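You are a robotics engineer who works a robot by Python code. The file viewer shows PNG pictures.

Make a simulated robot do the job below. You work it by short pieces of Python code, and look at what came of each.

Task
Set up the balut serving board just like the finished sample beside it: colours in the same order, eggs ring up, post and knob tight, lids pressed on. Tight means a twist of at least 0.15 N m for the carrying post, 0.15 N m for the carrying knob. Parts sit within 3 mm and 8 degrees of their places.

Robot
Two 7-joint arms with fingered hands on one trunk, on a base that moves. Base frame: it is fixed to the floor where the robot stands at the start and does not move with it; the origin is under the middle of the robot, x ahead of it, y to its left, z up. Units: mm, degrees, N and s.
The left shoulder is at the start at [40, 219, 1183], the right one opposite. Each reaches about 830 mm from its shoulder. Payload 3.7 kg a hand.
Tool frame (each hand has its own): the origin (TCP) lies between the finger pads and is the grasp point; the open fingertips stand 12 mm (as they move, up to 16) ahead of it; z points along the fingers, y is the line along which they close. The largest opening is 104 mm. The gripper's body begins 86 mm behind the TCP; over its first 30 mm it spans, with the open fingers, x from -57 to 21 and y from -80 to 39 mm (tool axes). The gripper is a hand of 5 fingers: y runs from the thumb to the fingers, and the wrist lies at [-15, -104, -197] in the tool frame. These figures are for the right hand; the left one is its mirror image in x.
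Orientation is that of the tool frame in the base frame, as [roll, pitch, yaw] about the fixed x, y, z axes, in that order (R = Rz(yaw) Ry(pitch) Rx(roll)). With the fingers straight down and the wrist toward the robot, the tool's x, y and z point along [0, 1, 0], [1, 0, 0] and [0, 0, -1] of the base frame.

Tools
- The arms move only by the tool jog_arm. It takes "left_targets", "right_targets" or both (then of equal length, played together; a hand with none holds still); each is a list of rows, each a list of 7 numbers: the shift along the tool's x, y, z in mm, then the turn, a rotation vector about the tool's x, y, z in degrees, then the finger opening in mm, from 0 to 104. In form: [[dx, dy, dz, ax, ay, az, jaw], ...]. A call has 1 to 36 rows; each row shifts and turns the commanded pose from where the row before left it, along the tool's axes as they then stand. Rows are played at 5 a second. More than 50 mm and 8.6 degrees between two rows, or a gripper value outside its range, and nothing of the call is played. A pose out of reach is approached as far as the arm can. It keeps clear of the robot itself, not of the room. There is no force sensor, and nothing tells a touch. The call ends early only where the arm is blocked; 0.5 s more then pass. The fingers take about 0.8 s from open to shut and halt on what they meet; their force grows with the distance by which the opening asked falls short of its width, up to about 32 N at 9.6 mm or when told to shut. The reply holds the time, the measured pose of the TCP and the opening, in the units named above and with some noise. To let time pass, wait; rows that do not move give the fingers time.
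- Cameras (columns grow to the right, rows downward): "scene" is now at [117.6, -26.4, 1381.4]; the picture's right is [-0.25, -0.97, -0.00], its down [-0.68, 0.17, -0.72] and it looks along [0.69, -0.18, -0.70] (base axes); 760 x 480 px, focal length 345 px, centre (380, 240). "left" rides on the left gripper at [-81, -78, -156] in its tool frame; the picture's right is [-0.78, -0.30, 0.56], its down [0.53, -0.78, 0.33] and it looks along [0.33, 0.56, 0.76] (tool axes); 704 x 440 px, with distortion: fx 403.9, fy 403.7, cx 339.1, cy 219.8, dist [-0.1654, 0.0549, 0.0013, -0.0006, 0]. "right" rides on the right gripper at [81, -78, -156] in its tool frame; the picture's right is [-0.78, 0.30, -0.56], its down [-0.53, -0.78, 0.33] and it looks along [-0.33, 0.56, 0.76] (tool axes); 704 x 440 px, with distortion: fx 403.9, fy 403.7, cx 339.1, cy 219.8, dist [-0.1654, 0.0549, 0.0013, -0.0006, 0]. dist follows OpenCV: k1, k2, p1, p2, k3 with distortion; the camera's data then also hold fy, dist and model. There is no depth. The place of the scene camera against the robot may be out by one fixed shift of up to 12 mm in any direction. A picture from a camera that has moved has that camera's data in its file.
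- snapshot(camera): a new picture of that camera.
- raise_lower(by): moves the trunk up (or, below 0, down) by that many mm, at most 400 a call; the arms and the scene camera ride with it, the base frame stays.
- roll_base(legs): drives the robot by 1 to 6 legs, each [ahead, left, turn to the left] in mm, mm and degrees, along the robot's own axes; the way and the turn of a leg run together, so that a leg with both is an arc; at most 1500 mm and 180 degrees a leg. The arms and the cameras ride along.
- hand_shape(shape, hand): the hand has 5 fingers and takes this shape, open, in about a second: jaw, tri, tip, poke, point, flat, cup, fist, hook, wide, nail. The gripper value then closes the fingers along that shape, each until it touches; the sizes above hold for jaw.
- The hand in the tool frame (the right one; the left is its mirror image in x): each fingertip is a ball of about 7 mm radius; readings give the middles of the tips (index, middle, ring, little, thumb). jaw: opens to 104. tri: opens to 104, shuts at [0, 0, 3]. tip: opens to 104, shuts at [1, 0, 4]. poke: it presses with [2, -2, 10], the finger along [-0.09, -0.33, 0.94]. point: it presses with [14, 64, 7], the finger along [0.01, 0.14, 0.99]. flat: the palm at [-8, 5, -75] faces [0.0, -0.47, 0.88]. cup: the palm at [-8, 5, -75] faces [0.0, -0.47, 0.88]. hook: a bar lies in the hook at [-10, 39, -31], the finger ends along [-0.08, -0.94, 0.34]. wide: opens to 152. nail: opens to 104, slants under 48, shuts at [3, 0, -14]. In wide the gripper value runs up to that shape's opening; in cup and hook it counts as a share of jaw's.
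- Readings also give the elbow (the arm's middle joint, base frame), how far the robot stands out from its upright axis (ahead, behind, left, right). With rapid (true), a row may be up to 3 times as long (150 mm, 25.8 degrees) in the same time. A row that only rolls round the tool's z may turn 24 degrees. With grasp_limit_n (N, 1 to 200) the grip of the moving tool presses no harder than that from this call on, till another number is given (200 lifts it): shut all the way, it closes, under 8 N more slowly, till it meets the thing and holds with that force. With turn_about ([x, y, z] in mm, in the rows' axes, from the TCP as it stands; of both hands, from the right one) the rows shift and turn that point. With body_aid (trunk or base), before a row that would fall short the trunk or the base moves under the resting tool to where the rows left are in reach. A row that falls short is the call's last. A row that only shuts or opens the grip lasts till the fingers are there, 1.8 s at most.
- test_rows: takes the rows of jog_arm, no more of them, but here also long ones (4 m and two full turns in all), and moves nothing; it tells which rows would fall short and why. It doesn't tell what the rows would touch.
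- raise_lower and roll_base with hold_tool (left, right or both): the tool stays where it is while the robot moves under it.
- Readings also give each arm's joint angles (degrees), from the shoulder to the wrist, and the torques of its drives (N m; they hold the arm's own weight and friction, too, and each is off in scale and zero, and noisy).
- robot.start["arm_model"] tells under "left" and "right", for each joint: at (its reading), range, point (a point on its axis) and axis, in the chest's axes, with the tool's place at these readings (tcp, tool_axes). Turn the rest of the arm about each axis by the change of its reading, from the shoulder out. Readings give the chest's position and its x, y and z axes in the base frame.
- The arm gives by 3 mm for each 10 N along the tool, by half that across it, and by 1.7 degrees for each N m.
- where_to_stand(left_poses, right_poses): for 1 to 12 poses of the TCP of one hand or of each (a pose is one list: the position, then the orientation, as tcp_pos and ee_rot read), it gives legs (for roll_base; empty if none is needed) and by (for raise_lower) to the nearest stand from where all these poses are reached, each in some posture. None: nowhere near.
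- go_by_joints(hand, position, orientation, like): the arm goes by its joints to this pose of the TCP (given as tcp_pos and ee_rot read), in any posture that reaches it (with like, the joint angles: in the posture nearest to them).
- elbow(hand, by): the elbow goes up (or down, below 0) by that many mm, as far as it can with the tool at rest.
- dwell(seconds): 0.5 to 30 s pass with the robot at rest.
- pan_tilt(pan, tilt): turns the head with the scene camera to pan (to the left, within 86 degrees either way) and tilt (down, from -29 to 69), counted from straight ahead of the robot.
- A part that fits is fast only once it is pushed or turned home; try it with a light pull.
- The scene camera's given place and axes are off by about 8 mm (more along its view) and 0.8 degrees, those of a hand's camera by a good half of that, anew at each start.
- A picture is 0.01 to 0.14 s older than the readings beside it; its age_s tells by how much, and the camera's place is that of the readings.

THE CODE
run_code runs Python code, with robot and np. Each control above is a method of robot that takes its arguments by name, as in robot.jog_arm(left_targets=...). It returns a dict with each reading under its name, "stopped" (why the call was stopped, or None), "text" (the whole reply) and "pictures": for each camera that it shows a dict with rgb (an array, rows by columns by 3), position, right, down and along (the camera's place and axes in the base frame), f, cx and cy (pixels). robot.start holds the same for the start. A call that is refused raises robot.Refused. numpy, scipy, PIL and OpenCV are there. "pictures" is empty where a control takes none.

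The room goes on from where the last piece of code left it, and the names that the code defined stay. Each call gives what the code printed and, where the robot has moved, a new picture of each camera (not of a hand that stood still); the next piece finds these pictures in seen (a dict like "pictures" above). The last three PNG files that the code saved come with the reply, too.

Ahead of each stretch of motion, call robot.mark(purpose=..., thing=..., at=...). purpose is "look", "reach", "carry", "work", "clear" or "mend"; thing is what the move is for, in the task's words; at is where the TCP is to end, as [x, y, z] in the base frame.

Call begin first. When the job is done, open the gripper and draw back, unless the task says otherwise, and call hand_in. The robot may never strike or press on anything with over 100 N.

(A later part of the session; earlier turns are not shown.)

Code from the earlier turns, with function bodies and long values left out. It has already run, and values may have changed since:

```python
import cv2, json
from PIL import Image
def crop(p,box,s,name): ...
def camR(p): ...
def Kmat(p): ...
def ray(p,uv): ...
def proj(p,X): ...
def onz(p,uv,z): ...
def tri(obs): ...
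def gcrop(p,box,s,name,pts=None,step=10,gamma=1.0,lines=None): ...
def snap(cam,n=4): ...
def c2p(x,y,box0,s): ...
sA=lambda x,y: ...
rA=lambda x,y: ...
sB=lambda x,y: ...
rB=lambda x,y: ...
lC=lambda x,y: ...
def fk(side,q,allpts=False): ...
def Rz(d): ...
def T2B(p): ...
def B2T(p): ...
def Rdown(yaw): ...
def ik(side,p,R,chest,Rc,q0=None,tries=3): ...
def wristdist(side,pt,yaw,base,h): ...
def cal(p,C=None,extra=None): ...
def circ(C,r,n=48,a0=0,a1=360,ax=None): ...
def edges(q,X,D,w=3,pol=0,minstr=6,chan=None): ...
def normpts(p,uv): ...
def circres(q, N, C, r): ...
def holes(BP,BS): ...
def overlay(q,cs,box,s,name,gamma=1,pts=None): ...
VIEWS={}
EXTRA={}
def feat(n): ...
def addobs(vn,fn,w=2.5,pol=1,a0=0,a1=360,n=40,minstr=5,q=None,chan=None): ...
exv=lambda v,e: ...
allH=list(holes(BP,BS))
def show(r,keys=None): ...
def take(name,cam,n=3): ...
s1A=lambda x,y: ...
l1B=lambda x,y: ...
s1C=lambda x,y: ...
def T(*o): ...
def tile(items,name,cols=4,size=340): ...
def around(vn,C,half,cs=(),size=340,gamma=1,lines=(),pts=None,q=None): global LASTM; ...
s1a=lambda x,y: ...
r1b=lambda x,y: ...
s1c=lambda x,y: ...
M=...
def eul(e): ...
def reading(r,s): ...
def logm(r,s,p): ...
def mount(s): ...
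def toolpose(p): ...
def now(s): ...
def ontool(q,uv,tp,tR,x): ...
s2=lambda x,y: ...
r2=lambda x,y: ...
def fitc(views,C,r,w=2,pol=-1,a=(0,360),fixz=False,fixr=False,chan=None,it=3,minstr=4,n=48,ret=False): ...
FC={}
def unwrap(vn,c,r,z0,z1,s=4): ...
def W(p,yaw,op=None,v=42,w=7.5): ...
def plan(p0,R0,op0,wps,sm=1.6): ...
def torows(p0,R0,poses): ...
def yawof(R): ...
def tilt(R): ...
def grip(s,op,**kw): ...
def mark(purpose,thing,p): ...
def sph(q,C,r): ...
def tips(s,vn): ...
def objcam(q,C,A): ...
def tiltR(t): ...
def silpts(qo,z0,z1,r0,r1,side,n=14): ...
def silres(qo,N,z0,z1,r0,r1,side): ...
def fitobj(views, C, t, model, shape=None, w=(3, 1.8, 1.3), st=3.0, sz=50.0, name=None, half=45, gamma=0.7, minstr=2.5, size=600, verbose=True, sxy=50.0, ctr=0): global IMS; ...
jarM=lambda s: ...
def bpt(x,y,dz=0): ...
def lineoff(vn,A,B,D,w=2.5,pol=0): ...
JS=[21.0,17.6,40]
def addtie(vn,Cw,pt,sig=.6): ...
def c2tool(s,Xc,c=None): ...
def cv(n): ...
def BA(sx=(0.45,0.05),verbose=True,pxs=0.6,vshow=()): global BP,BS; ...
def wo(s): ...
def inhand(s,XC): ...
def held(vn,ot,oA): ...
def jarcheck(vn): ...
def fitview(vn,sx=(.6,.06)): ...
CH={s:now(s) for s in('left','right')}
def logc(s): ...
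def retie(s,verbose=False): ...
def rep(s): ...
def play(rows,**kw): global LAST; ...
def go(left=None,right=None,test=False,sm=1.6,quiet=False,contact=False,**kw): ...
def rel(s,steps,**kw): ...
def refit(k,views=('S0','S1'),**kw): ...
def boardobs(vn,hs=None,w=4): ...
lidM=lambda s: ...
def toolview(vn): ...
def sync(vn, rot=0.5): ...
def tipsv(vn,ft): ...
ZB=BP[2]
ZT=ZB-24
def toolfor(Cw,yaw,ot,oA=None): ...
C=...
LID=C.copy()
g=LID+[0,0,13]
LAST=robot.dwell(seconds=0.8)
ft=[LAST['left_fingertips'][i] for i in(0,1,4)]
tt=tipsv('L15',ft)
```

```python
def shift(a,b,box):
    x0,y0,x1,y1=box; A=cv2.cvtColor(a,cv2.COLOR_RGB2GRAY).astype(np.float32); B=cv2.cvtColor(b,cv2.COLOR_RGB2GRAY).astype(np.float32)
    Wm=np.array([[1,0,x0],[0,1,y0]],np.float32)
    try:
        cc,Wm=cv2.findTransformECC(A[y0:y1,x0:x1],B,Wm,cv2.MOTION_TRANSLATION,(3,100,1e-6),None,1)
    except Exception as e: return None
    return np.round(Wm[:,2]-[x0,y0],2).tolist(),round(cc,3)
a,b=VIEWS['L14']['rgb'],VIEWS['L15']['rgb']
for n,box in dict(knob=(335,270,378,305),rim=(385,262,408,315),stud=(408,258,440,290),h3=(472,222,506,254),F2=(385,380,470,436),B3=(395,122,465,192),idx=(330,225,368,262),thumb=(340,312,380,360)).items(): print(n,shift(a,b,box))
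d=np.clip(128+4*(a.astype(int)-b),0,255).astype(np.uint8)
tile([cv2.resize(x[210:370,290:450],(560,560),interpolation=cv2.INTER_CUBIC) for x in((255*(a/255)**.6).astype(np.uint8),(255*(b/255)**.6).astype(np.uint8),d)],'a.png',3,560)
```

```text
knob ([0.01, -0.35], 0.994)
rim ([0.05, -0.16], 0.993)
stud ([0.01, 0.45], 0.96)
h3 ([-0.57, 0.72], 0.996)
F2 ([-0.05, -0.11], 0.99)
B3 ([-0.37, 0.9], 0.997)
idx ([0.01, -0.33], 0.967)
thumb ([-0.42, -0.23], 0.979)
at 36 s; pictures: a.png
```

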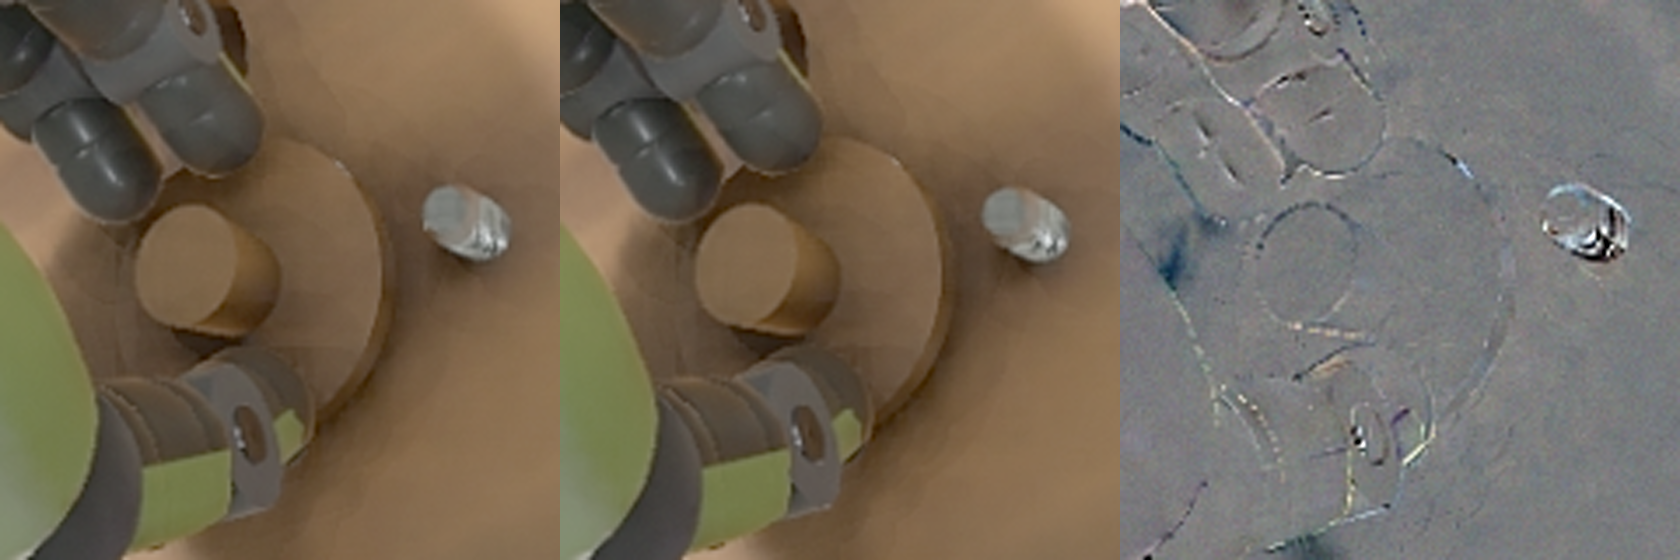

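```python
rel('left',[([0,0,4],None,6,4)],sm=1)
LAST=robot.dwell(seconds=0.5); print(LAST['left_fingertips'],LAST['left_opening'],LAST['left_joint torques'])
take('L16','left'); boardobs('L16',['B3','h3','F3','h4','F4','F2']); print(toolview('L16')[0],toolview('L16')[0]-CH['left'][0])
a,b=VIEWS['L15']['rgb'],VIEWS['L16']['rgb']
for n,box in dict(knob=(335,270,378,305),rim=(385,262,408,315),stud=(408,258,440,290),h3=(472,222,506,254),idx=(330,225,368,262),thumb=(340,312,380,360)).items(): print(n,shift(a,b,box))
fitobj([(cv('L16'),[(0,-120,-10),(1,0,360)])],LID+[0,0,3],[0,0],lambda s:lidM([21.6,8,14,3]),st=2,sz=2,minstr=1.5,w=(5,2,1.3),name='a.png')
```

```text
left cmd [653.5 160.9 900.6] yaw -5.0 | cam-cmd [-1.2 -0.6 -0.1] read-cmd [ 0.  -0.2 -0.5] rot [0.11, 0.36, -0.04] | open 25.1 q [80, 47, -96, 121, -139, 72, -102] elb [453.0, 460.0, 1145.0]
[[-9.1, 18.2, 3.7], [8.5, 21.1, 4.3], [25.1, -4.7, -65.1], [37.1, -6.8, -70.2], [0.9, -20.4, 2.9]] 25.1 [11.55, 0.86, 5.98, 1.53, -0.77, -0.25, -0.1]
 view L16 [ 0.55  0.43 -0.62] [-0.01 -0.01  0.07] n 159 med 0.29
 view L16 [ 0.6   0.45 -0.64] [-0.01 -0.    0.07] n 160 med 0.29
[653.3 160.9 899.9] [-0.2  0.  -0.7]
knob ([0.04, 0.03], 0.996)
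rim ([0.3, -0.07], 0.981)
stud ([3.47, 0.11], 0.921)
h3 ([2.91, 0.98], 0.993)
idx ([0.23, 0.26], 0.871)
thumb ([0.04, -0.02], 0.994)
 C [652.42 160.94 887.03] lean [ 0.11 -0.38] shape [] sd [0.47 0.28 0.65 0.76 0.6 ] n 65 med 0.12
at 37 s; pictures: scene, left, a.png
```

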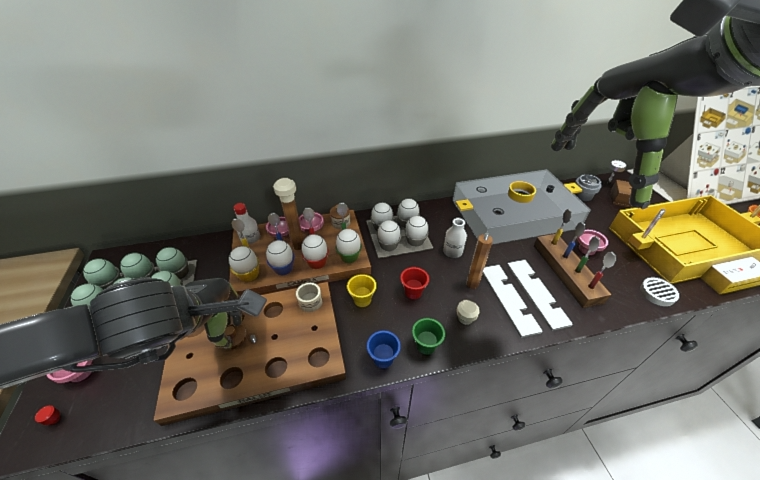

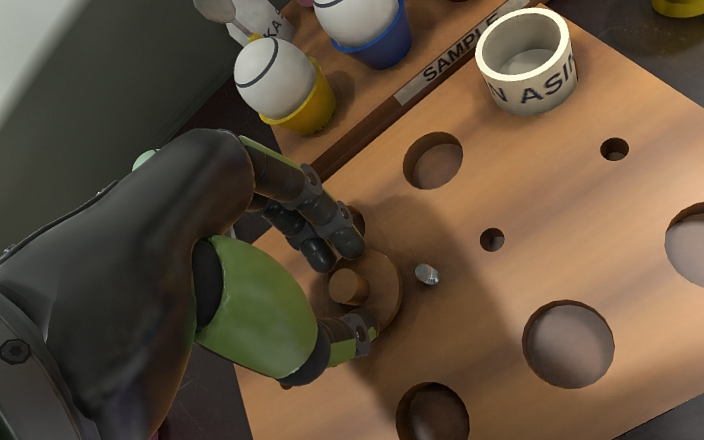

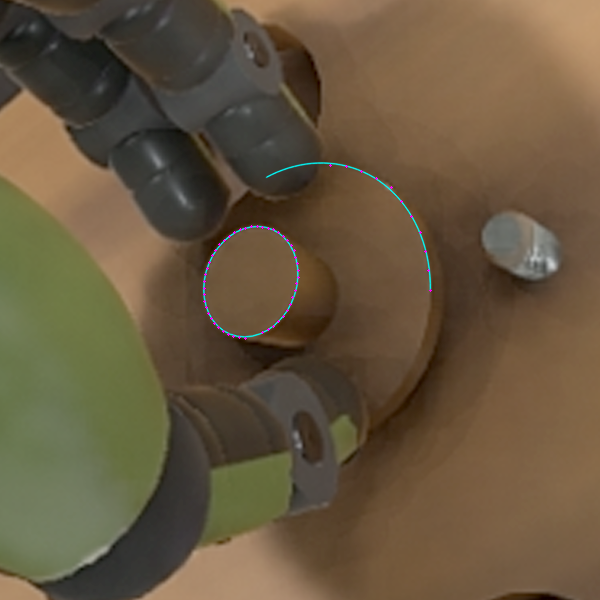

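```python
sync('L16')
C,t,_=fitobj([(cv('L16'),[(0,-120,-10),(1,0,360)])],LID+[0,0,4.9],[0,0],lambda s:lidM([21.6,8,14,3]),st=.3,sz=.3,minstr=1.5,w=(3,2,1.3))
def keep(vn,C,t=(0,0)):
    q=cv(vn); return (camR(q).T@(np.array(C)-q['position']),camR(q).T@tiltR(t))
LIDC=keep('L16',C,t); lt,lA=inhand('left',LIDC); print(lt)
JR=feat('B4')[0]+[0,0,28]
pp,RR=toolfor(JR+[0,0,7+4],-10,lt,lA); p0,R0_=CH['left']; print(pp)
mark('carry','jar lid',pp-[0,0,8])
go(left=[W(p0+[2,-6,20],R0_,v=10),W(p0+[10,-35,33],R0_,v=16),W(pp+[-4,12,6],RR,v=22),W(pp,RR,v=8)],sm=2.4)
LAST=robot.dwell(seconds=0.5); print(LAST['left_fingertips'],LAST['left_opening'])
take('L17','left');take('S17','scene',4)
```

```text
sync [-0.2   0.   -0.73] [0.1  0.36 0.05]
 C [652.94 161.22 886.17] lean [-0.04 -0.05] shape [] sd [0.19 0.14 0.27 0.28 0.27] n 65 med 0.15
[ 0.3 -0.3 13.7]
[696.5  29.5 926.4]
left cmd [696.5  29.5 926.4] yaw -10.0 | cam-cmd [ 1.1 -0.4  1.2] read-cmd [ 0.4 -0.3  1.7] rot [-0.17, -0.13, 0.18] | open 25.1 q [84, 24, -93, 103, -133, 75, -104] elb [526.0, 347.0, 1148.0]
[[-9.1, 18.2, 3.7], [8.5, 21.1, 4.3], [25.1, -4.7, -65.1], [37.1, -6.8, -70.2], [0.9, -20.4, 2.9]] 25.1
at 41 s; pictures: scene, left
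```

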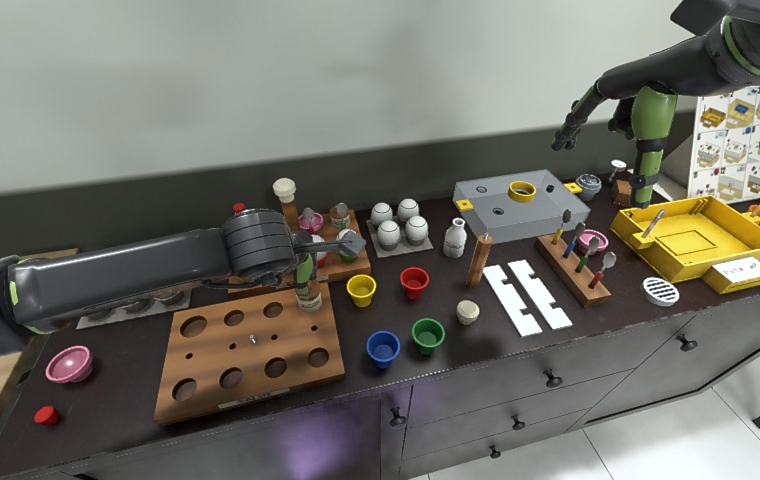

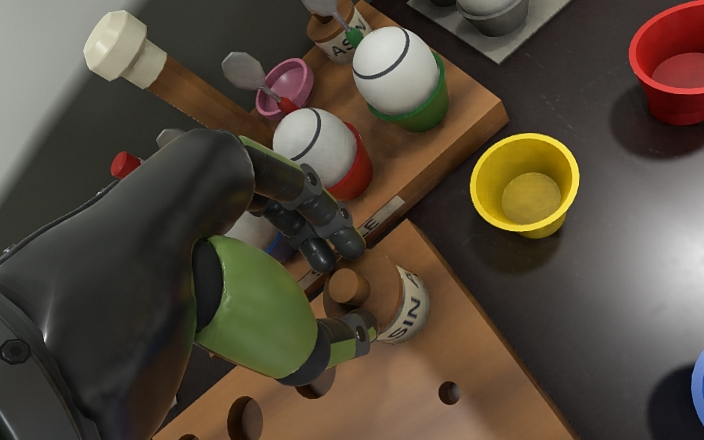

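```python
CHN={'cY':[.5,.5,0],'cB':[0,.3,.7],'cG':[0,1,0],'cR':[1,0,0]}
def cupobs(vn,ks,w=3):
    for k in ks: addobs(vn,k,w,-1,chan=CHN[k])
cupobs('L17',['cY','cR'],4); boardobs('L17',['B2','h4']); cupobs('L17',['cY','cR'],2); fitview('L17',(1,.06)); sync('L17')
C0,t0=held('L17',*inhand('left',LIDC)); print(C0,t0)
C,t,_=fitobj([(cv('L17'),[(0,-160,-20),(1,0,360)])],C0,t0,lambda s:lidM([21.6,8,14,3]),st=1,sz=.3,minstr=1.5,name='a.png'); i1=IMS[0]
Cj,tj,_=fitobj([(cv('L11'),[(0,-160,-20),(1,-170,-10),(0,90,200)])],JR,[0,0],lambda s:jarM(JS),st=.01,sz=.2,minstr=1.5); i2=IMS[0]
print('jar',Cj,JR,'lid-jar',C-Cj)
tile([i1,i2,around('L17',JR,40,[(Cj,21),(C-[0,0,3],21.6),feat('B4')],size=600,gamma=.7)],'a.png',3,600)
```

```text
view L17 [-1.06  0.35 -0.54] [ 0.04 -0.01 -0.04] n 101 med 0.17
 view L17 [-1.08  0.34 -0.51] [ 0.04 -0.01 -0.04] n 101 med 0.16
 view L17 [-1.05  0.35 -0.54] [ 0.05 -0.01 -0.03] n 103 med 0.15
 sync [-0.07 -0.54  0.53] [-0.15 -0.14  0.11]
[696.1  29.3 913.3] [-0.1  0.2]
 C [695.92  29.23 913.51] lean [-0.35 -0.07] shape [] sd [0.23 0.15 0.27 0.61 0.55] n 71 med 0.13
 C [696.53  30.53 901.79] lean [-0.  0.] shape [] sd [0.11 0.08 0.19 0.01 0.01] n 58 med 0.08
jar [696.5  30.5 901.8] [696.1  29.9 901.8] lid-jar [-0.6 -1.3 11.7]
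at 41 s; pictures: a.png
```

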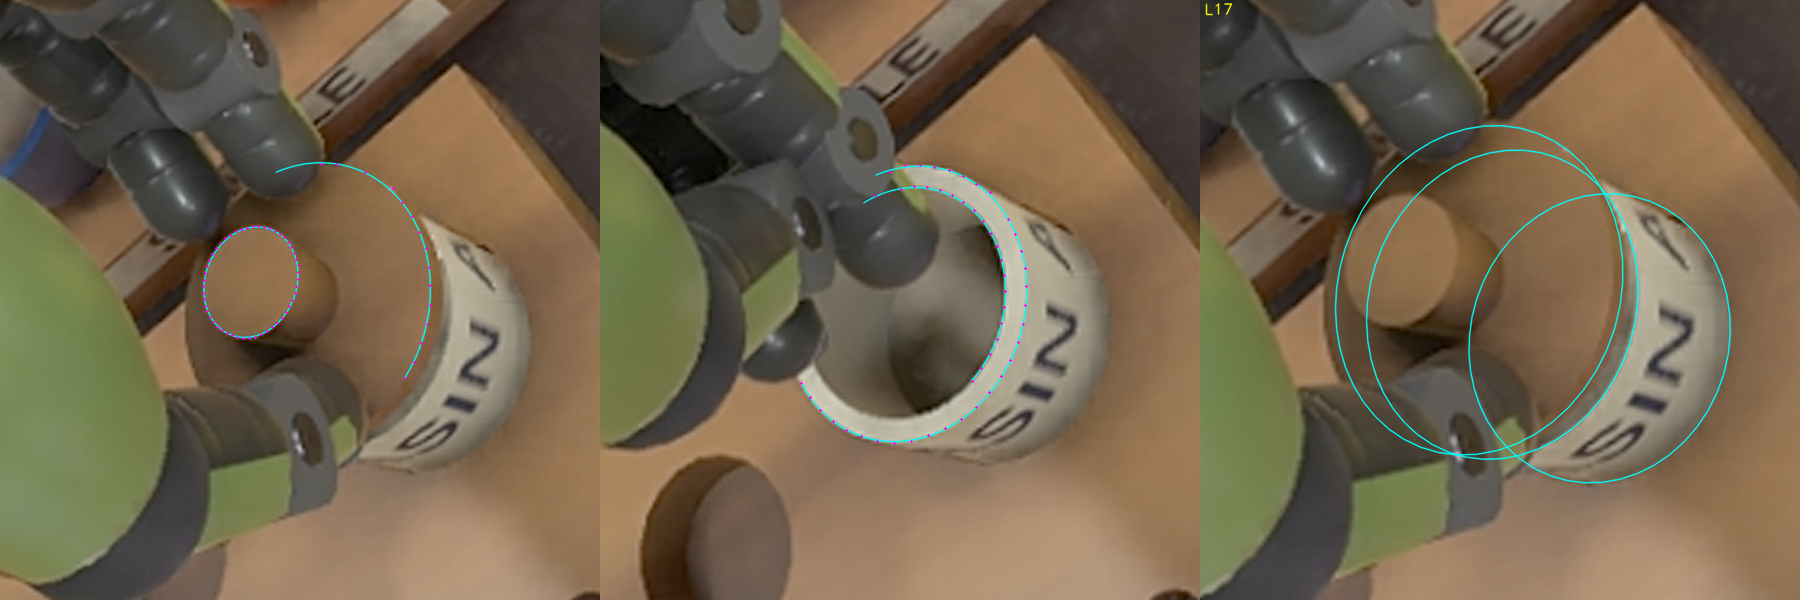

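```python
for v in('L1','L2','R0','R1','R2'): 
    if v not in EXTRA: print('no',v)
lM=lambda s:lidM([21.6,8,14,3])
Cs,ts,_=fitobj([(cv('L1'),[(0,-100,150),(1,0,360)]),(cv('R1'),[(0,180,360),(1,0,360)]),(cv('R0'),[(0,180,360)]),(cv('S9'),[(0,110,150),(0,210,250)])],[900,-63,ZB+31],[0,0],lM,st=.01,sz=5,minstr=1.5,name='a.png',size=450,w=(4,3,2,1.3))
print('sample lid disc top over board',Cs[2]-ZB)
for k in('sm cap top','sm knob top','sm dish3','sm FR','sm BR','sm spG tip','sm spG htop','sm eggG'): print(k,T(*M[k]))
gcrop(cv('L6'),(150,0,450,130),5,'b.png')
```

```text
C [898.96 -61.39 905.97] lean [-0. -0.] shape [] sd [0.38 0.1  0.43 0.01 0.01] n 187 med 0.17
sample lid disc top over board 32.22242906995939
sm cap top (array([925.4, 142.7, 937.9]), [1.6, 1.6])
sm knob top (array([ 854.3,   38.3, 1027.3]), [0.4, 0.4])
sm dish3 (array([901.5,   3.9, 891.7]), [0.8, 1.3, 1.1])
sm FR (array([751.1, -95.6, 874.8]), [0.5, 0.1, 0.5, 0.2])
sm BR (array([937.7, -98.1, 872.3]), [0.4, 0.4])
sm spG tip (array([840. , -61.1, 973.8]), [1.3, 1.0, 1.0])
sm spG htop (array([846.5, -61.3, 914.1]), [0.2, 0.4, 0.4])
sm eggG (array([787.9, -60.1, 933.8]), [0.3, 0.3, 0.4])
at 41 s; pictures: a.png, b.png
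```

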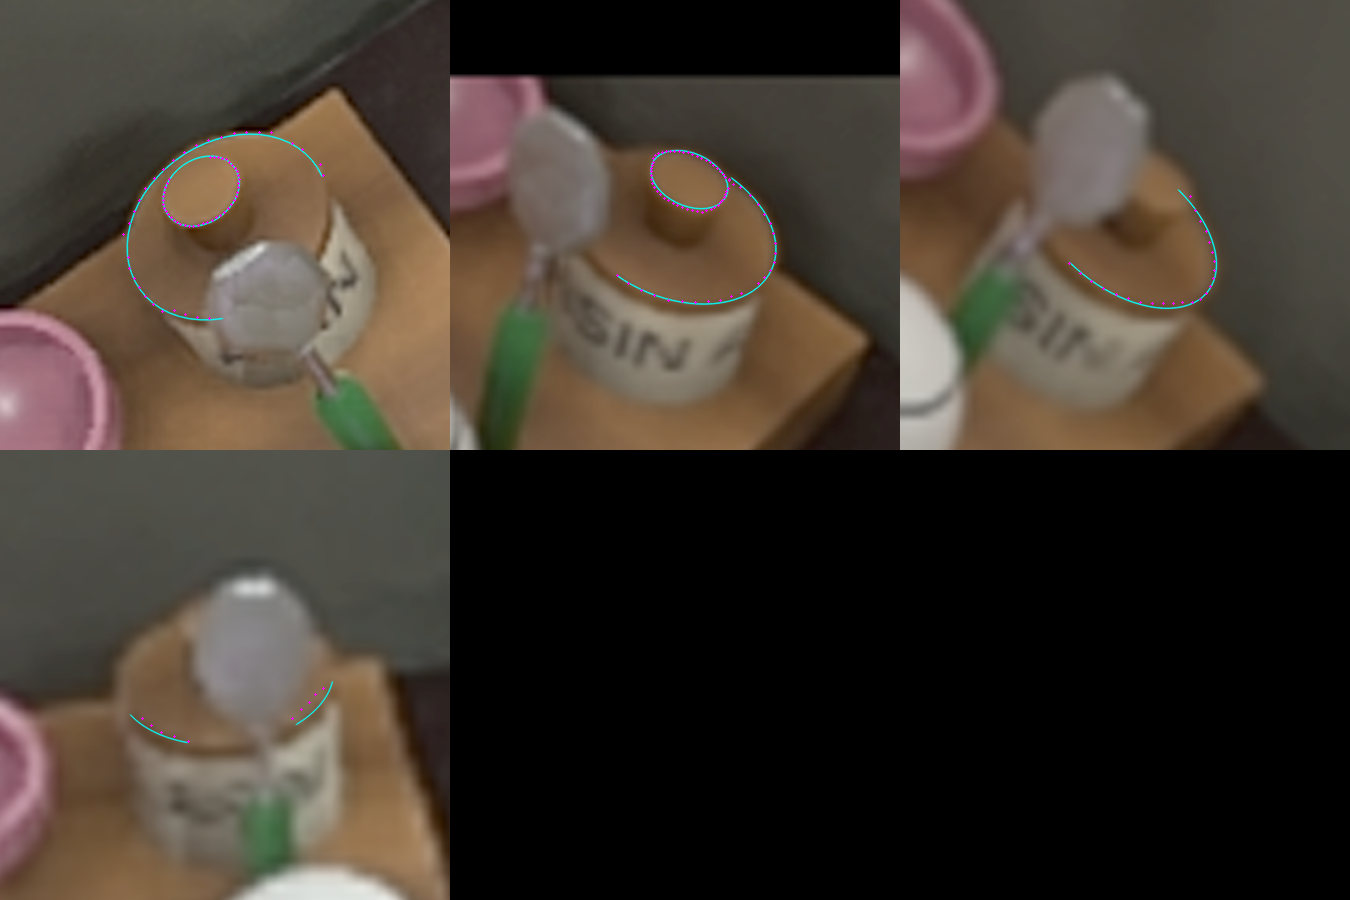

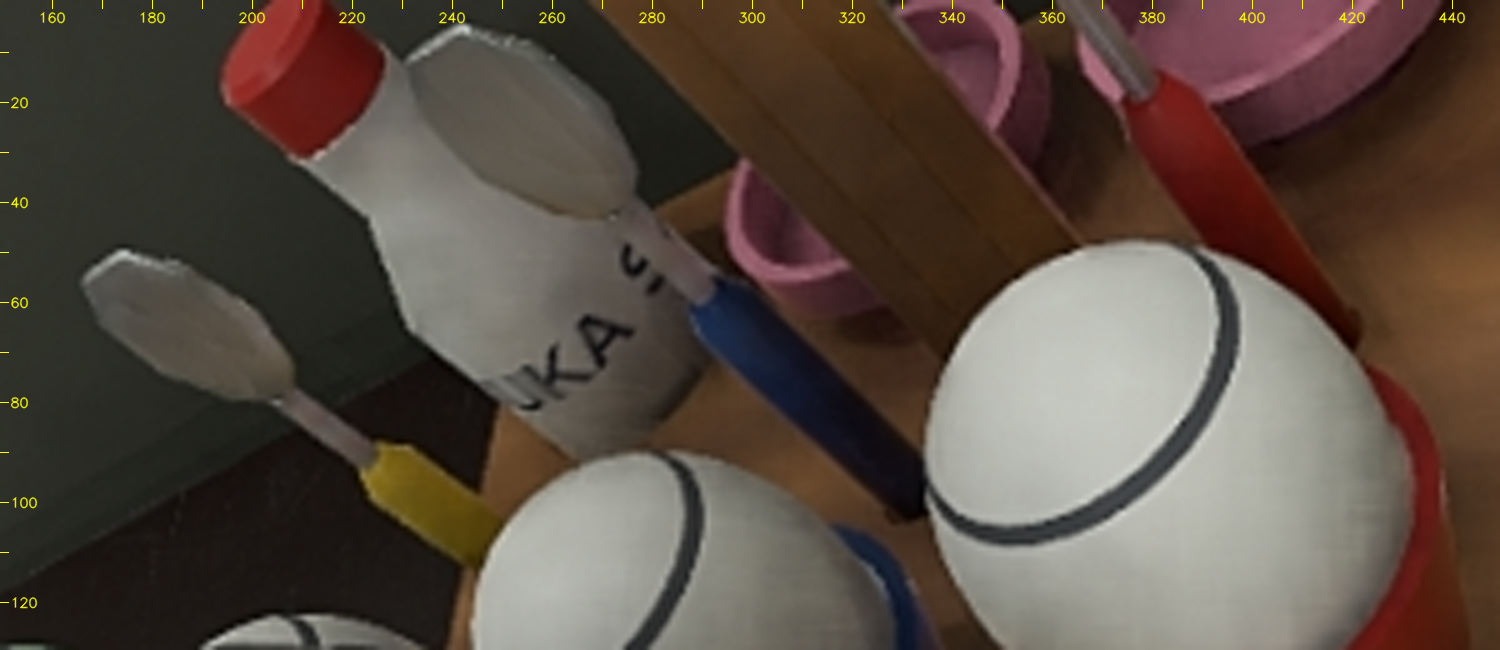

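```python
mark('work','jar lid',CH['left'][0]-[0,0,8])
rel('left',[([0.6,1.3,-2.5],None,None,3),([0,0,-5.2],None,None,3),([0,0,-7],None,None,3.5)],sm=1,contact=True)
LAST=robot.dwell(seconds=0.5); print(LAST['left_fingertips'],LAST['left_opening'],LAST['left_joint torques'])
def lidcheck(vn,C0):
    take(vn,'left'); cupobs(vn,['cY','cR'],4); boardobs(vn,['B2','h4']); cupobs(vn,['cY','cR'],2); fitview(vn,(1,.1))
    C,t,_=fitobj([(cv(vn),[(0,-160,-20),(1,0,360)])],C0,[0,0],lM,st=2,sz=2,minstr=1.5,name='a.png',w=(5,3,1.5)); print('lid-jar',C-Cj,'tool-cmd',toolview(vn)[0]-CH['left'][0]); return C,t
C,t=lidcheck('L18',Cj+[0,0,4])
```

```text
left cmd [697.   30.3 912.3] yaw -9.9 | cam-cmd [ 1.4 -0.5  5.3] read-cmd [1.5 0.9 5.5] rot [-0.32, -0.49, 0.03] | open 26.0 q [83, 24, -94, 103, -134, 74, -103] elb [526.0, 346.0, 1144.0]
[[-9.1, 18.2, 3.7], [8.5, 21.1, 4.3], [25.1, -4.7, -65.1], [37.1, -6.8, -70.2], [0.9, -20.4, 2.9]] 26.1 [9.29, -0.44, 2.71, 0.94, 0.18, -0.04, -0.19]
 view L18 [-0.97  0.07  0.3 ] [ 0.02 -0.01  0.02] n 96 med 0.18
 view L18 [-0.98  0.09  0.33] [ 0.02 -0.01  0.01] n 99 med 0.18
 view L18 [-0.99  0.01  0.27] [ 0.03 -0.02  0.02] n 100 med 0.18
 C [696.57  29.98 905.35] lean [-0.16 -0.3 ] shape [] sd [0.39 0.2  0.52 0.74 0.6 ] n 71 med 0.08
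lid-jar [ 0.  -0.5  3.6] tool-cmd [ 0.7 -0.6  5.4]
at 43 s; pictures: scene, left, a.png
```

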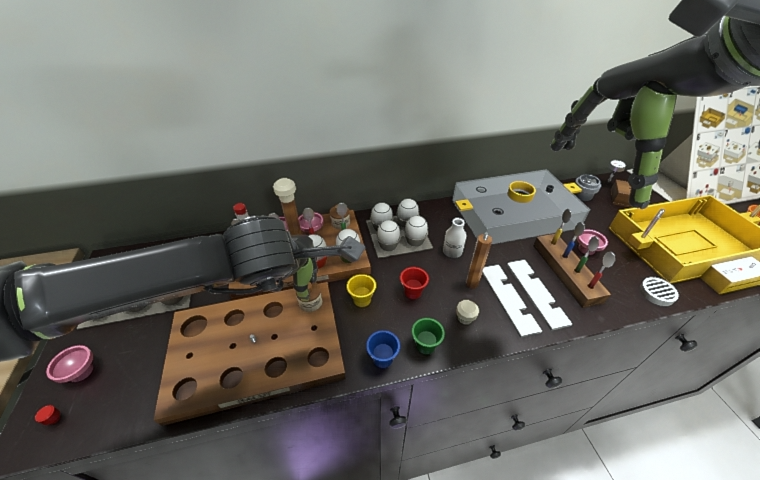

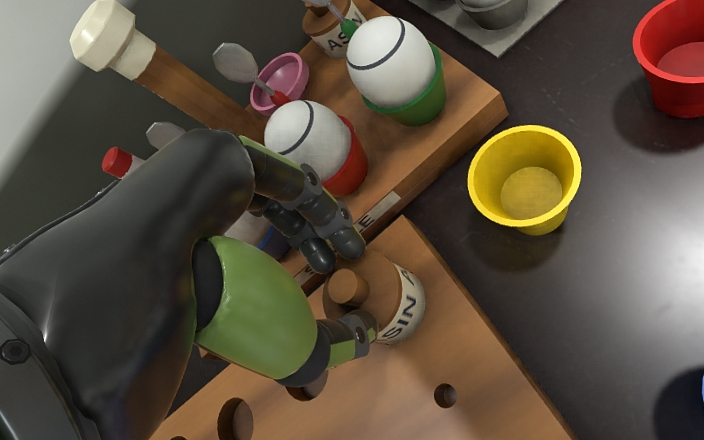

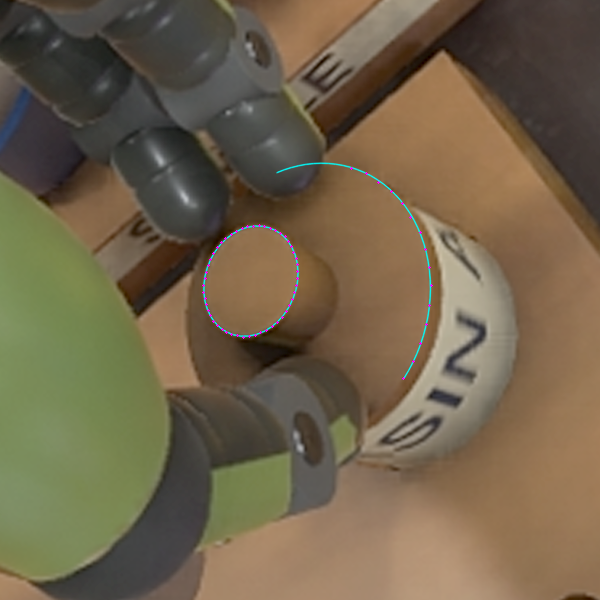

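```python
rel('left',[([0,0,-6],None,None,3.5)],sm=1,contact=True); print(LAST['left_joint torques'])
C,t=lidcheck('L19',Cj+[0,0,4])
rel('left',[([0,0,12.5],None,None,7),([0,0,4.5],None,None,3)],sm=1,contact=True); print(LAST['left_joint torques'])
C,t=lidcheck('L20',Cj+[0,0,7])
tile([around(v,JR,35,[feat('B4')],size=600,gamma=.7) for v in('L18','L19','L20')],'b.png',3,600)
```

```text
left cmd [697.   30.3 906.3] yaw -9.9 | cam-cmd [-0.  -1.2 10.5] read-cmd [ 1.7  0.6 11.2] rot [-0.45, -0.65, 0.15] | open 26.6 q [82, 24, -94, 103, -135, 74, -103] elb [527.0, 346.0, 1144.0]
[5.02, -0.13, -0.28, 1.0, 0.94, 0.01, -0.18]
 view L19 [0.62 0.59 0.72] [ 0.06 -0.04 -0.04] n 98 med 0.17
 view L19 [0.63 0.62 0.73] [ 0.06 -0.04 -0.04] n 100 med 0.19
 view L19 [0.54 0.51 0.62] [ 0.08 -0.08 -0.04] n 100 med 0.18
 C [696.62  29.84 905.4 ] lean [-0.53 -0.01] shape [] sd [0.38 0.19 0.5  0.73 0.59] n 71 med 0.07
lid-jar [ 0.1 -0.7  3.6] tool-cmd [ 1.  -0.8 11.2]
left cmd [697.   30.3 923.3] yaw -9.9 | cam-cmd [0.2 0.6 1.1] read-cmd [ 0.1  0.2 -0.8] rot [-0.04, -0.11, 0.05] | open 26.2 q [83, 24, -93, 103, -133, 74, -104] elb [526.0, 350.0, 1147.0]
[14.67, 0.36, 6.67, 0.79, -0.73, -0.24, -0.18]
 view L20 [ 0.03 -0.07 -1.18] [-0.02 -0.01 -0.  ] n 99 med 0.17
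 view L20 [ 0.02 -0.06 -1.17] [-0.02 -0.01  0.  ] n 101 med 0.17
 view L20 [-0.03 -0.02 -1.22] [-0.03 -0.02  0.  ] n 101 med 0.16
 C [696.5   30.63 910.4 ] lean [ 0.23 -0.31] shape [] sd [0.37 0.21 0.52 0.69 0.62] n 73 med 0.11
lid-jar [-0.   0.1  8.6] tool-cmd [ 0.5  0.2 -0.2]
at 45 s; pictures: scene, left, a.png, b.png
```

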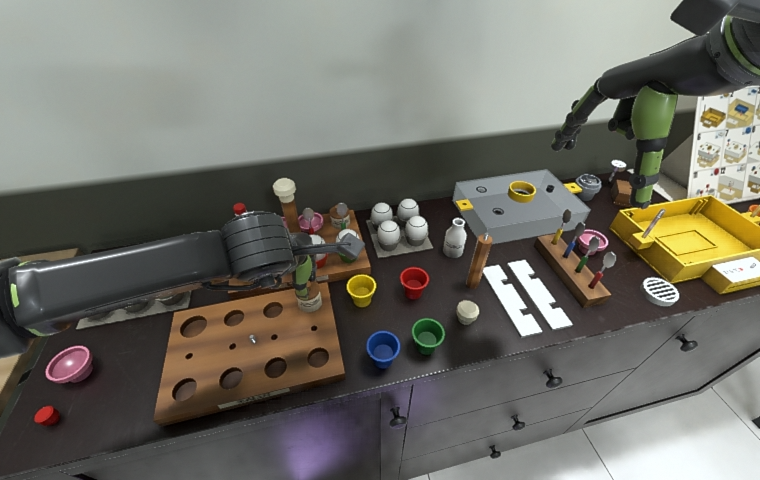

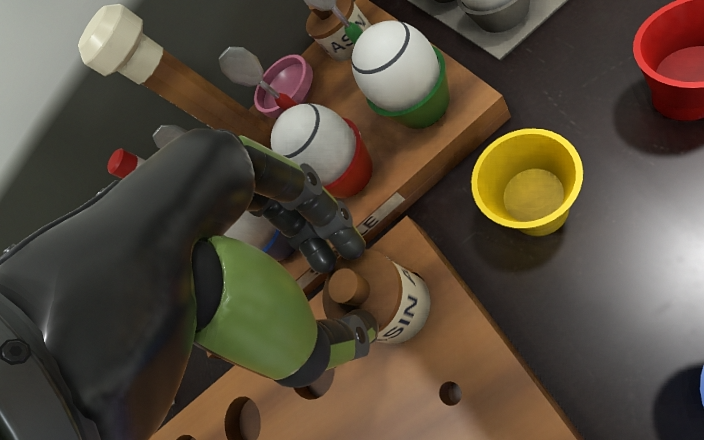

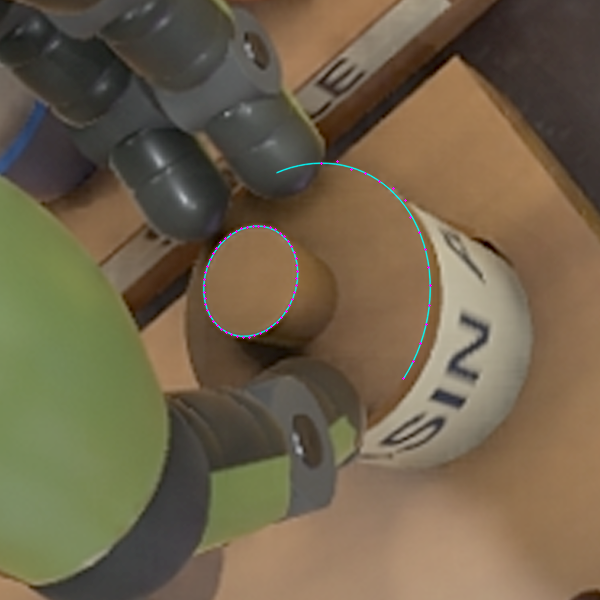

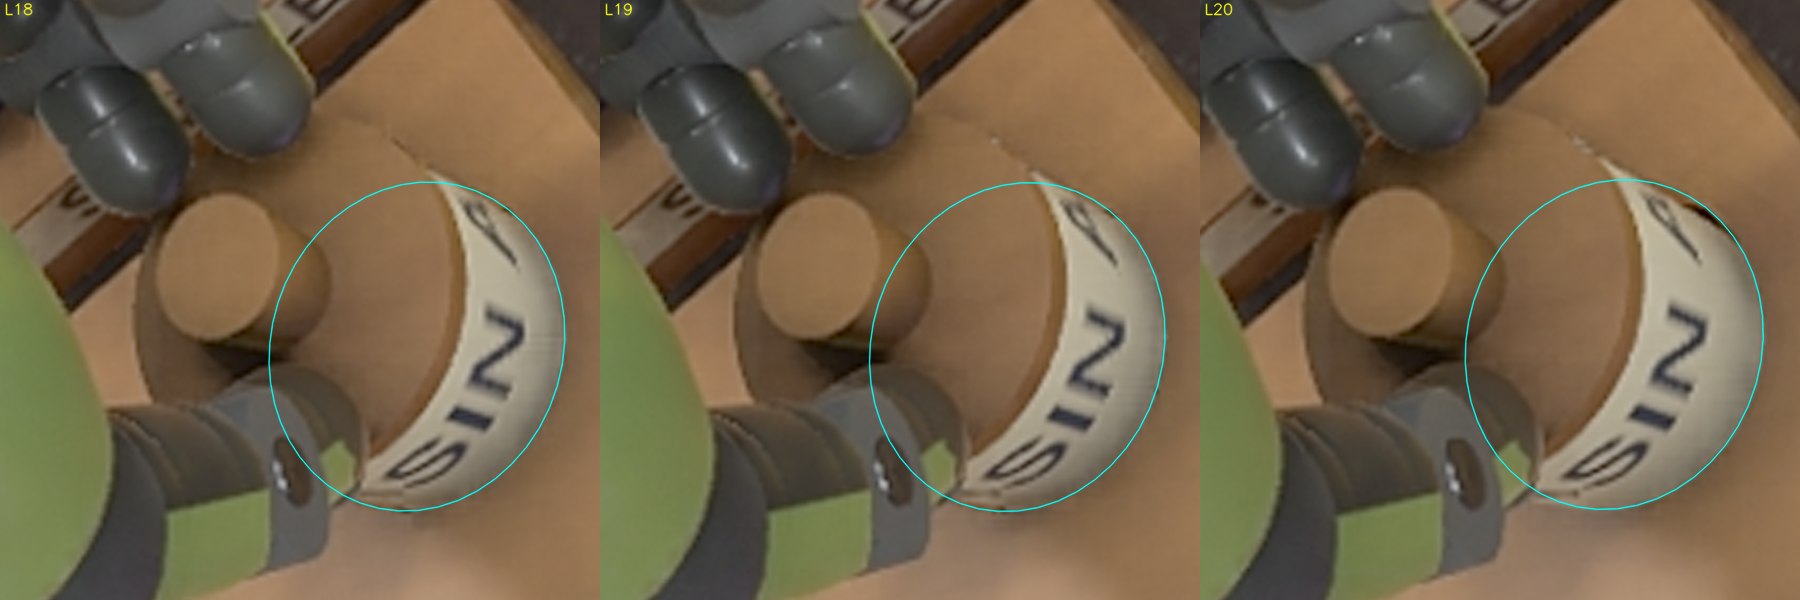

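```python
rel('left',[([0,-.2,-7],None,None,4)],sm=1,contact=True,quiet=True)
for k in('cap','dish1'): refit(k,d=np.array([0,2.5,-1]))
D1=FC['dish1'][0]; p0,R0_=CH['left']
mark('clear','jar lid',p0+[0,0,35])
go(left=[W(p0+[0,0,1],R0_,42),W(p0+[0,0,30],R0_,48,v=22)],quiet=True,sm=1)
mark('reach','pink dish',D1)
go(left=[W(p0+[-5,60,42],-8,60),W(D1+[0,-25,62],0,76),W(D1+[0,0,42],0,76,v=22)])
take('L21','left');take('S21','scene',4)
```

```text
fit [601.8, 417.36, 870.54] 11.2 n 96 med 0.1
  fit [671.81, 403.99, 882.17] 28.49 n 96 med 0.13
left cmd [671.8 404.  924.2] yaw -0.0 | cam-cmd [ 2.3  0.4 -0.3] read-cmd [1.9 1.  0. ] rot [-0.19, 0.22, -0.56] | open 76.8 q [78, 79, -90, 108, -118, 49, -140] elb [309.0, 546.0, 1176.0]
at 50 s; pictures: scene, left
```

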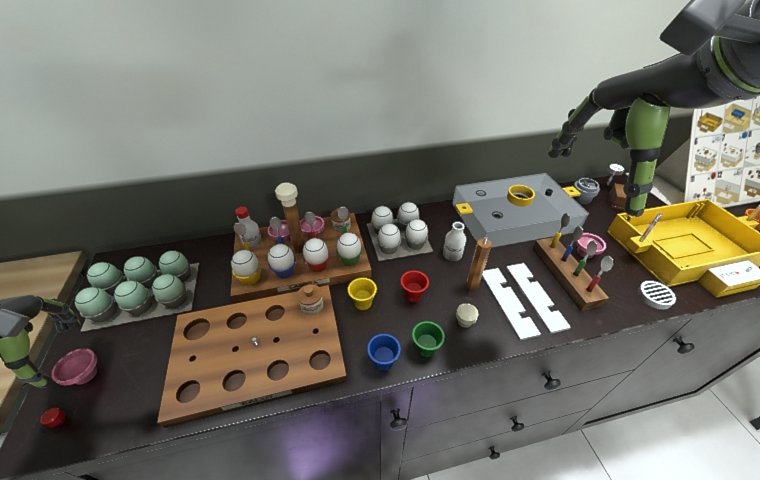

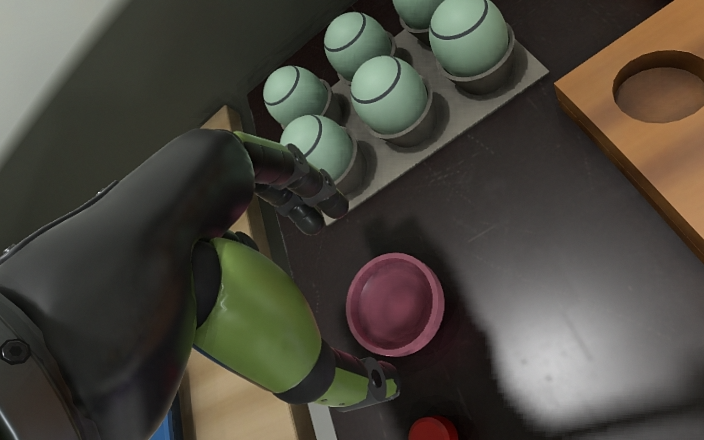

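```python
boardobs('L21',['B1'],5); boardobs('S21',[h for h in allH if h!='B4'],3); sync('L21')
dishM=lambda s:[('c',0,s[0],0),('c',0,s[1],0),('c',-s[2],s[0],0),('c',-s[3],s[4],0)]
print(ZT)
C,t,DS=fitobj([(cv('S1'),[(0,0,360),(2,160,260),(3,170,250)]),(cv('S0'),[(0,0,360),(2,140,260),(3,140,260)]),(cv('L4'),[(0,230,450),(2,240,330),(3,250,320)]),(cv('L3'),[(0,250,450),(1,250,450),(3,250,330)])],D1,[0,0],dishM,[28.3,25,8,32,16],st=.01,name='a.png',half=45,minstr=1.5,size=450,ctr=-10)
print(C[2]-ZT)
C,t,_=fitobj([(cv('L21'),[(0,0,360),(1,0,360)])],C,[0,0],lambda s:dishM(DS),st=.01,sz=.4,name='b.png',half=45,minstr=1.5,w=(6,3,1.5))
```

```text
view L21 [-0.09  0.77 -0.27] [0.01 0.   0.  ] n 30 med 0.17
 view L21 [-0.03  0.68 -0.4 ] [0.01 0.   0.  ] n 30 med 0.20
 view S21 [-0.25  0.07  0.2 ] [-0.   -0.    0.01] n 360 med 0.14
 view S21 [-0.25  0.06  0.2 ] [-0.   -0.    0.01] n 360 med 0.14
 sync [ 2.46  0.84 -0.85] [-0.18  0.23 -0.55]
849.7507091784213
 C [671.76 403.64 881.64] lean [-0.  0.] shape [28.05 24.85  8.85 31.96 17.15] sd [0.14 0.23 0.24 0.01 0.01 0.08 0.15 0.18 0.69 0.52] n 253 med 0.14
31.884303622652396
 C [672.14 403.42 881.19] lean [0. 0.] shape [] sd [0.11 0.1  0.24 0.01 0.01] n 105 med 0.14
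at 50 s; pictures: a.png, b.png
```

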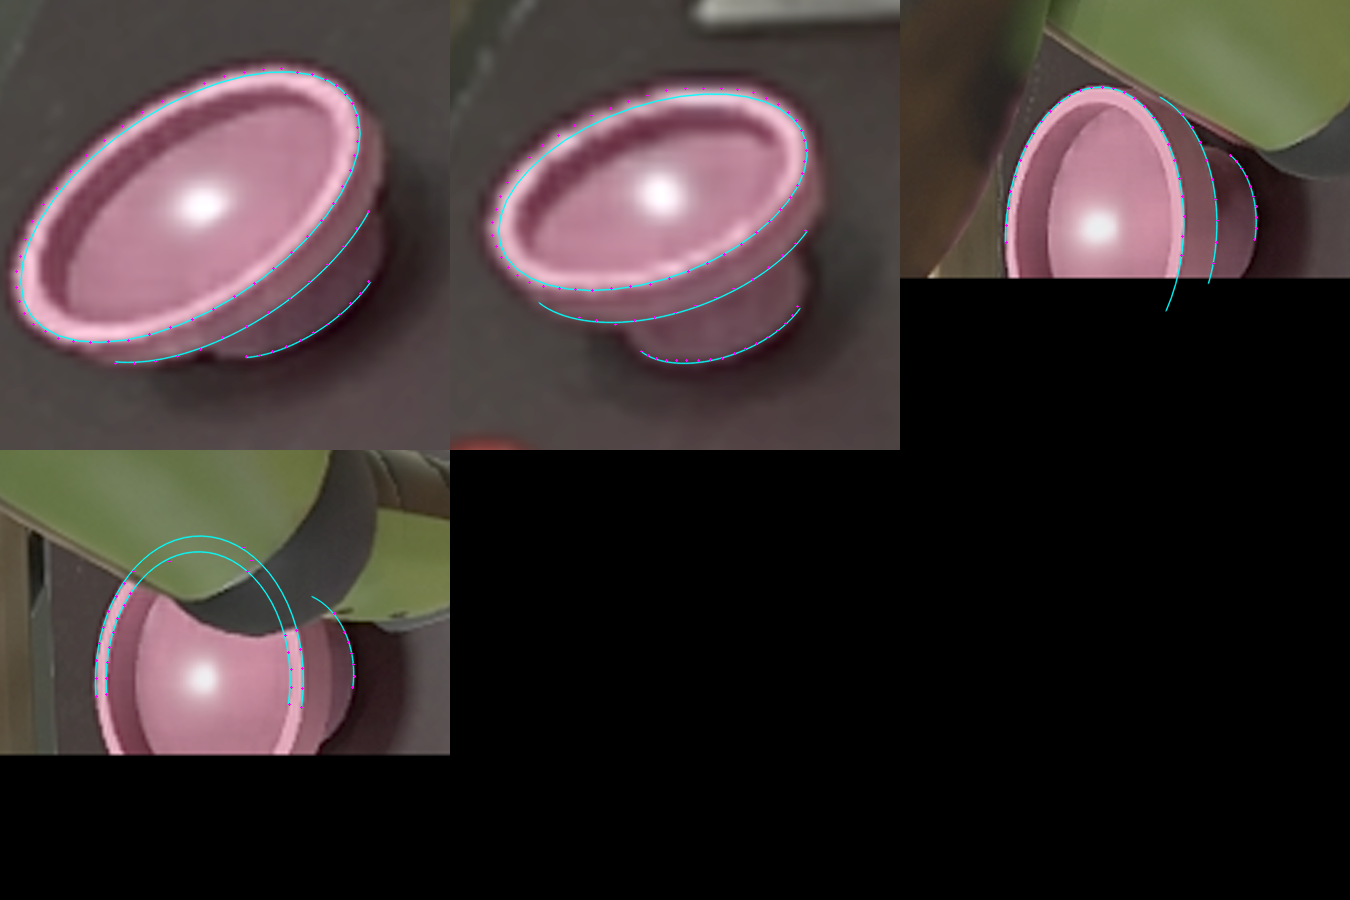

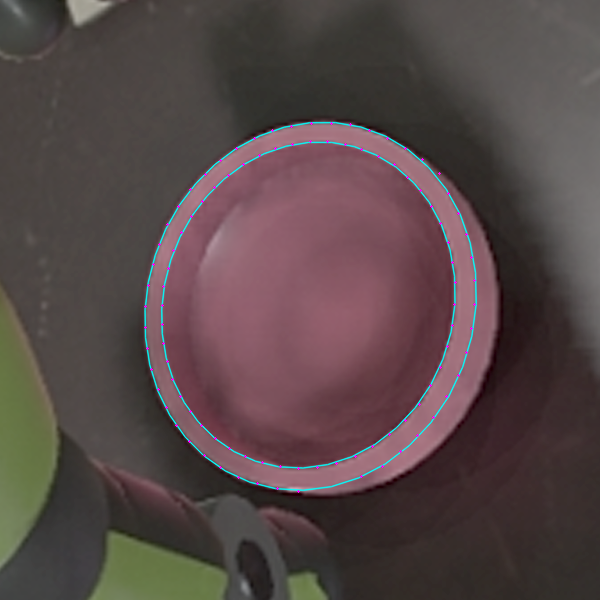

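```python
DS=[28.05,24.9,9,32,16.5]; D1=C.copy(); g=np.array([D1[0]-.5,D1[1],D1[2]-.8])
mark('reach','pink dish',g)
go(left=[W(g+[0,0,12],0,72,v=20),W(g,0,72,v=8)],sm=1.2)
grip('left',44,grasp_limit_n=10)
take('L22','left'); boardobs('L22',['B1'],5); print(toolview('L22')[0]-CH['left'][0])
dM=lambda s:dishM(DS)
C,t,_=fitobj([(cv('L22'),[(0,-130,60),(1,-130,60),(2,-130,-40)])],D1,[0,0],dM,st=2,sz=.4,name='a.png',half=45,minstr=1.5,w=(5,3,1.5))
```

```text
left cmd [671.6 403.4 880.4] yaw -0.0 | cam-cmd [-0.9 -1.   1.4] read-cmd [-1.8 -0.6  0.6] rot [0.2, 0.13, 0.08] | open 73.0 q [73, 77, -91, 107, -125, 45, -135] elb [314.0, 544.0, 1159.0]
left opening 47.2 tips [[-8.7, 29.0, 4.5], [8.5, 30.0, 4.0], [0.2, -34.1, 2.4]]
 view L22 [-0.32  0.55 -0.66] [0.01 0.01 0.  ] n 19 med 0.20
 view L22 [-0.38  0.5  -0.6 ] [0.01 0.01 0.  ] n 19 med 0.27
[-0.9 -0.9  1.1]
 C [672.83 403.54 881.16] lean [0.61 1.03] shape [] sd [0.35 0.2  0.4  1.06 0.7 ] n 37 med 0.34
at 53 s; pictures: scene, left, a.png
```

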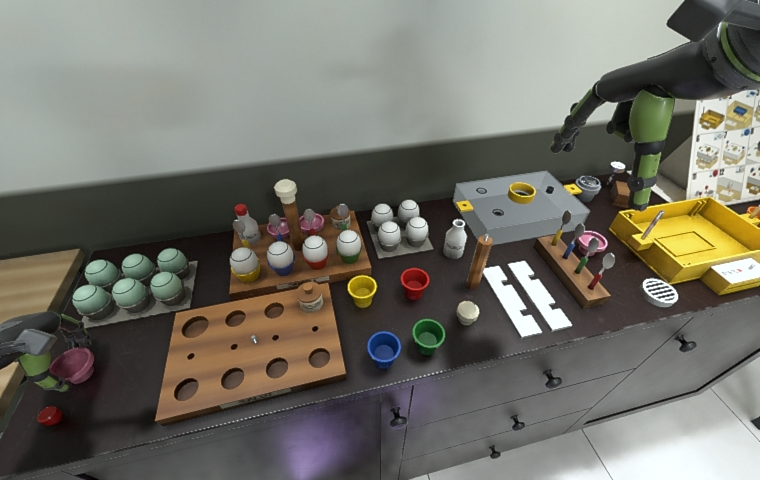

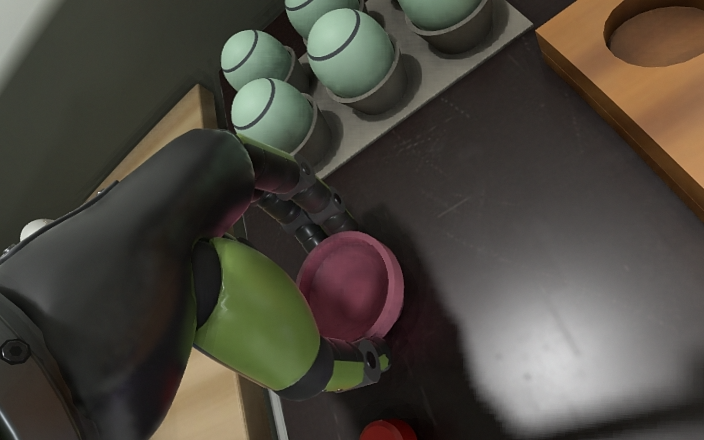

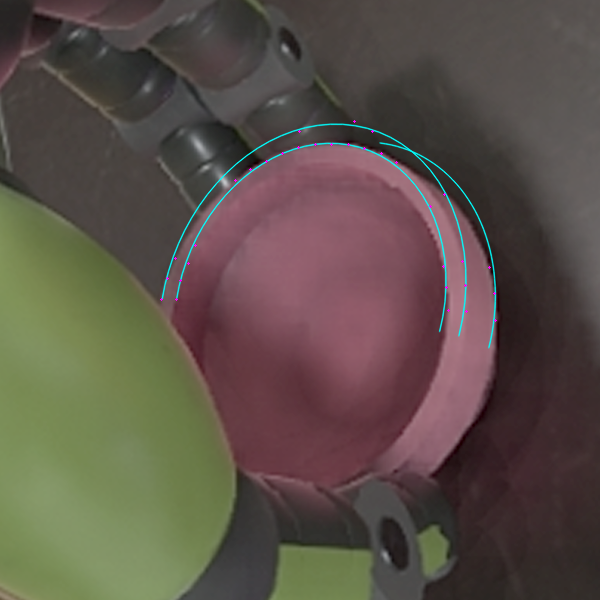

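```python
C,t,_=fitobj([(cv('L22'),[(0,-120,60),(1,-150,60),(2,-150,-40)])],D1+[-3,0,0],[0,0],dM,st=5,sz=2,name='a.png',half=45,minstr=1.0,w=(4,2.5,1.5),gamma=.6)
take('S22','scene',6); boardobs('S22',[h for h in allH if h!='B4'],3)
tile([IMS[0],around('S22',D1,50,[(D1,28)],size=600,gamma=.6)],'a.png',2,600)
```

```text
C [669.5  404.76 881.74] lean [-0.08 -0.07] shape [] sd [0.54 0.34 0.94 0.6  0.46] n 73 med 0.12
 view S22 [-0.23  0.06  0.19] [-0.   -0.    0.01] n 360 med 0.13
 view S22 [-0.22  0.06  0.2 ] [-0.   -0.    0.01] n 360 med 0.13
at 53 s; pictures: a.png
```

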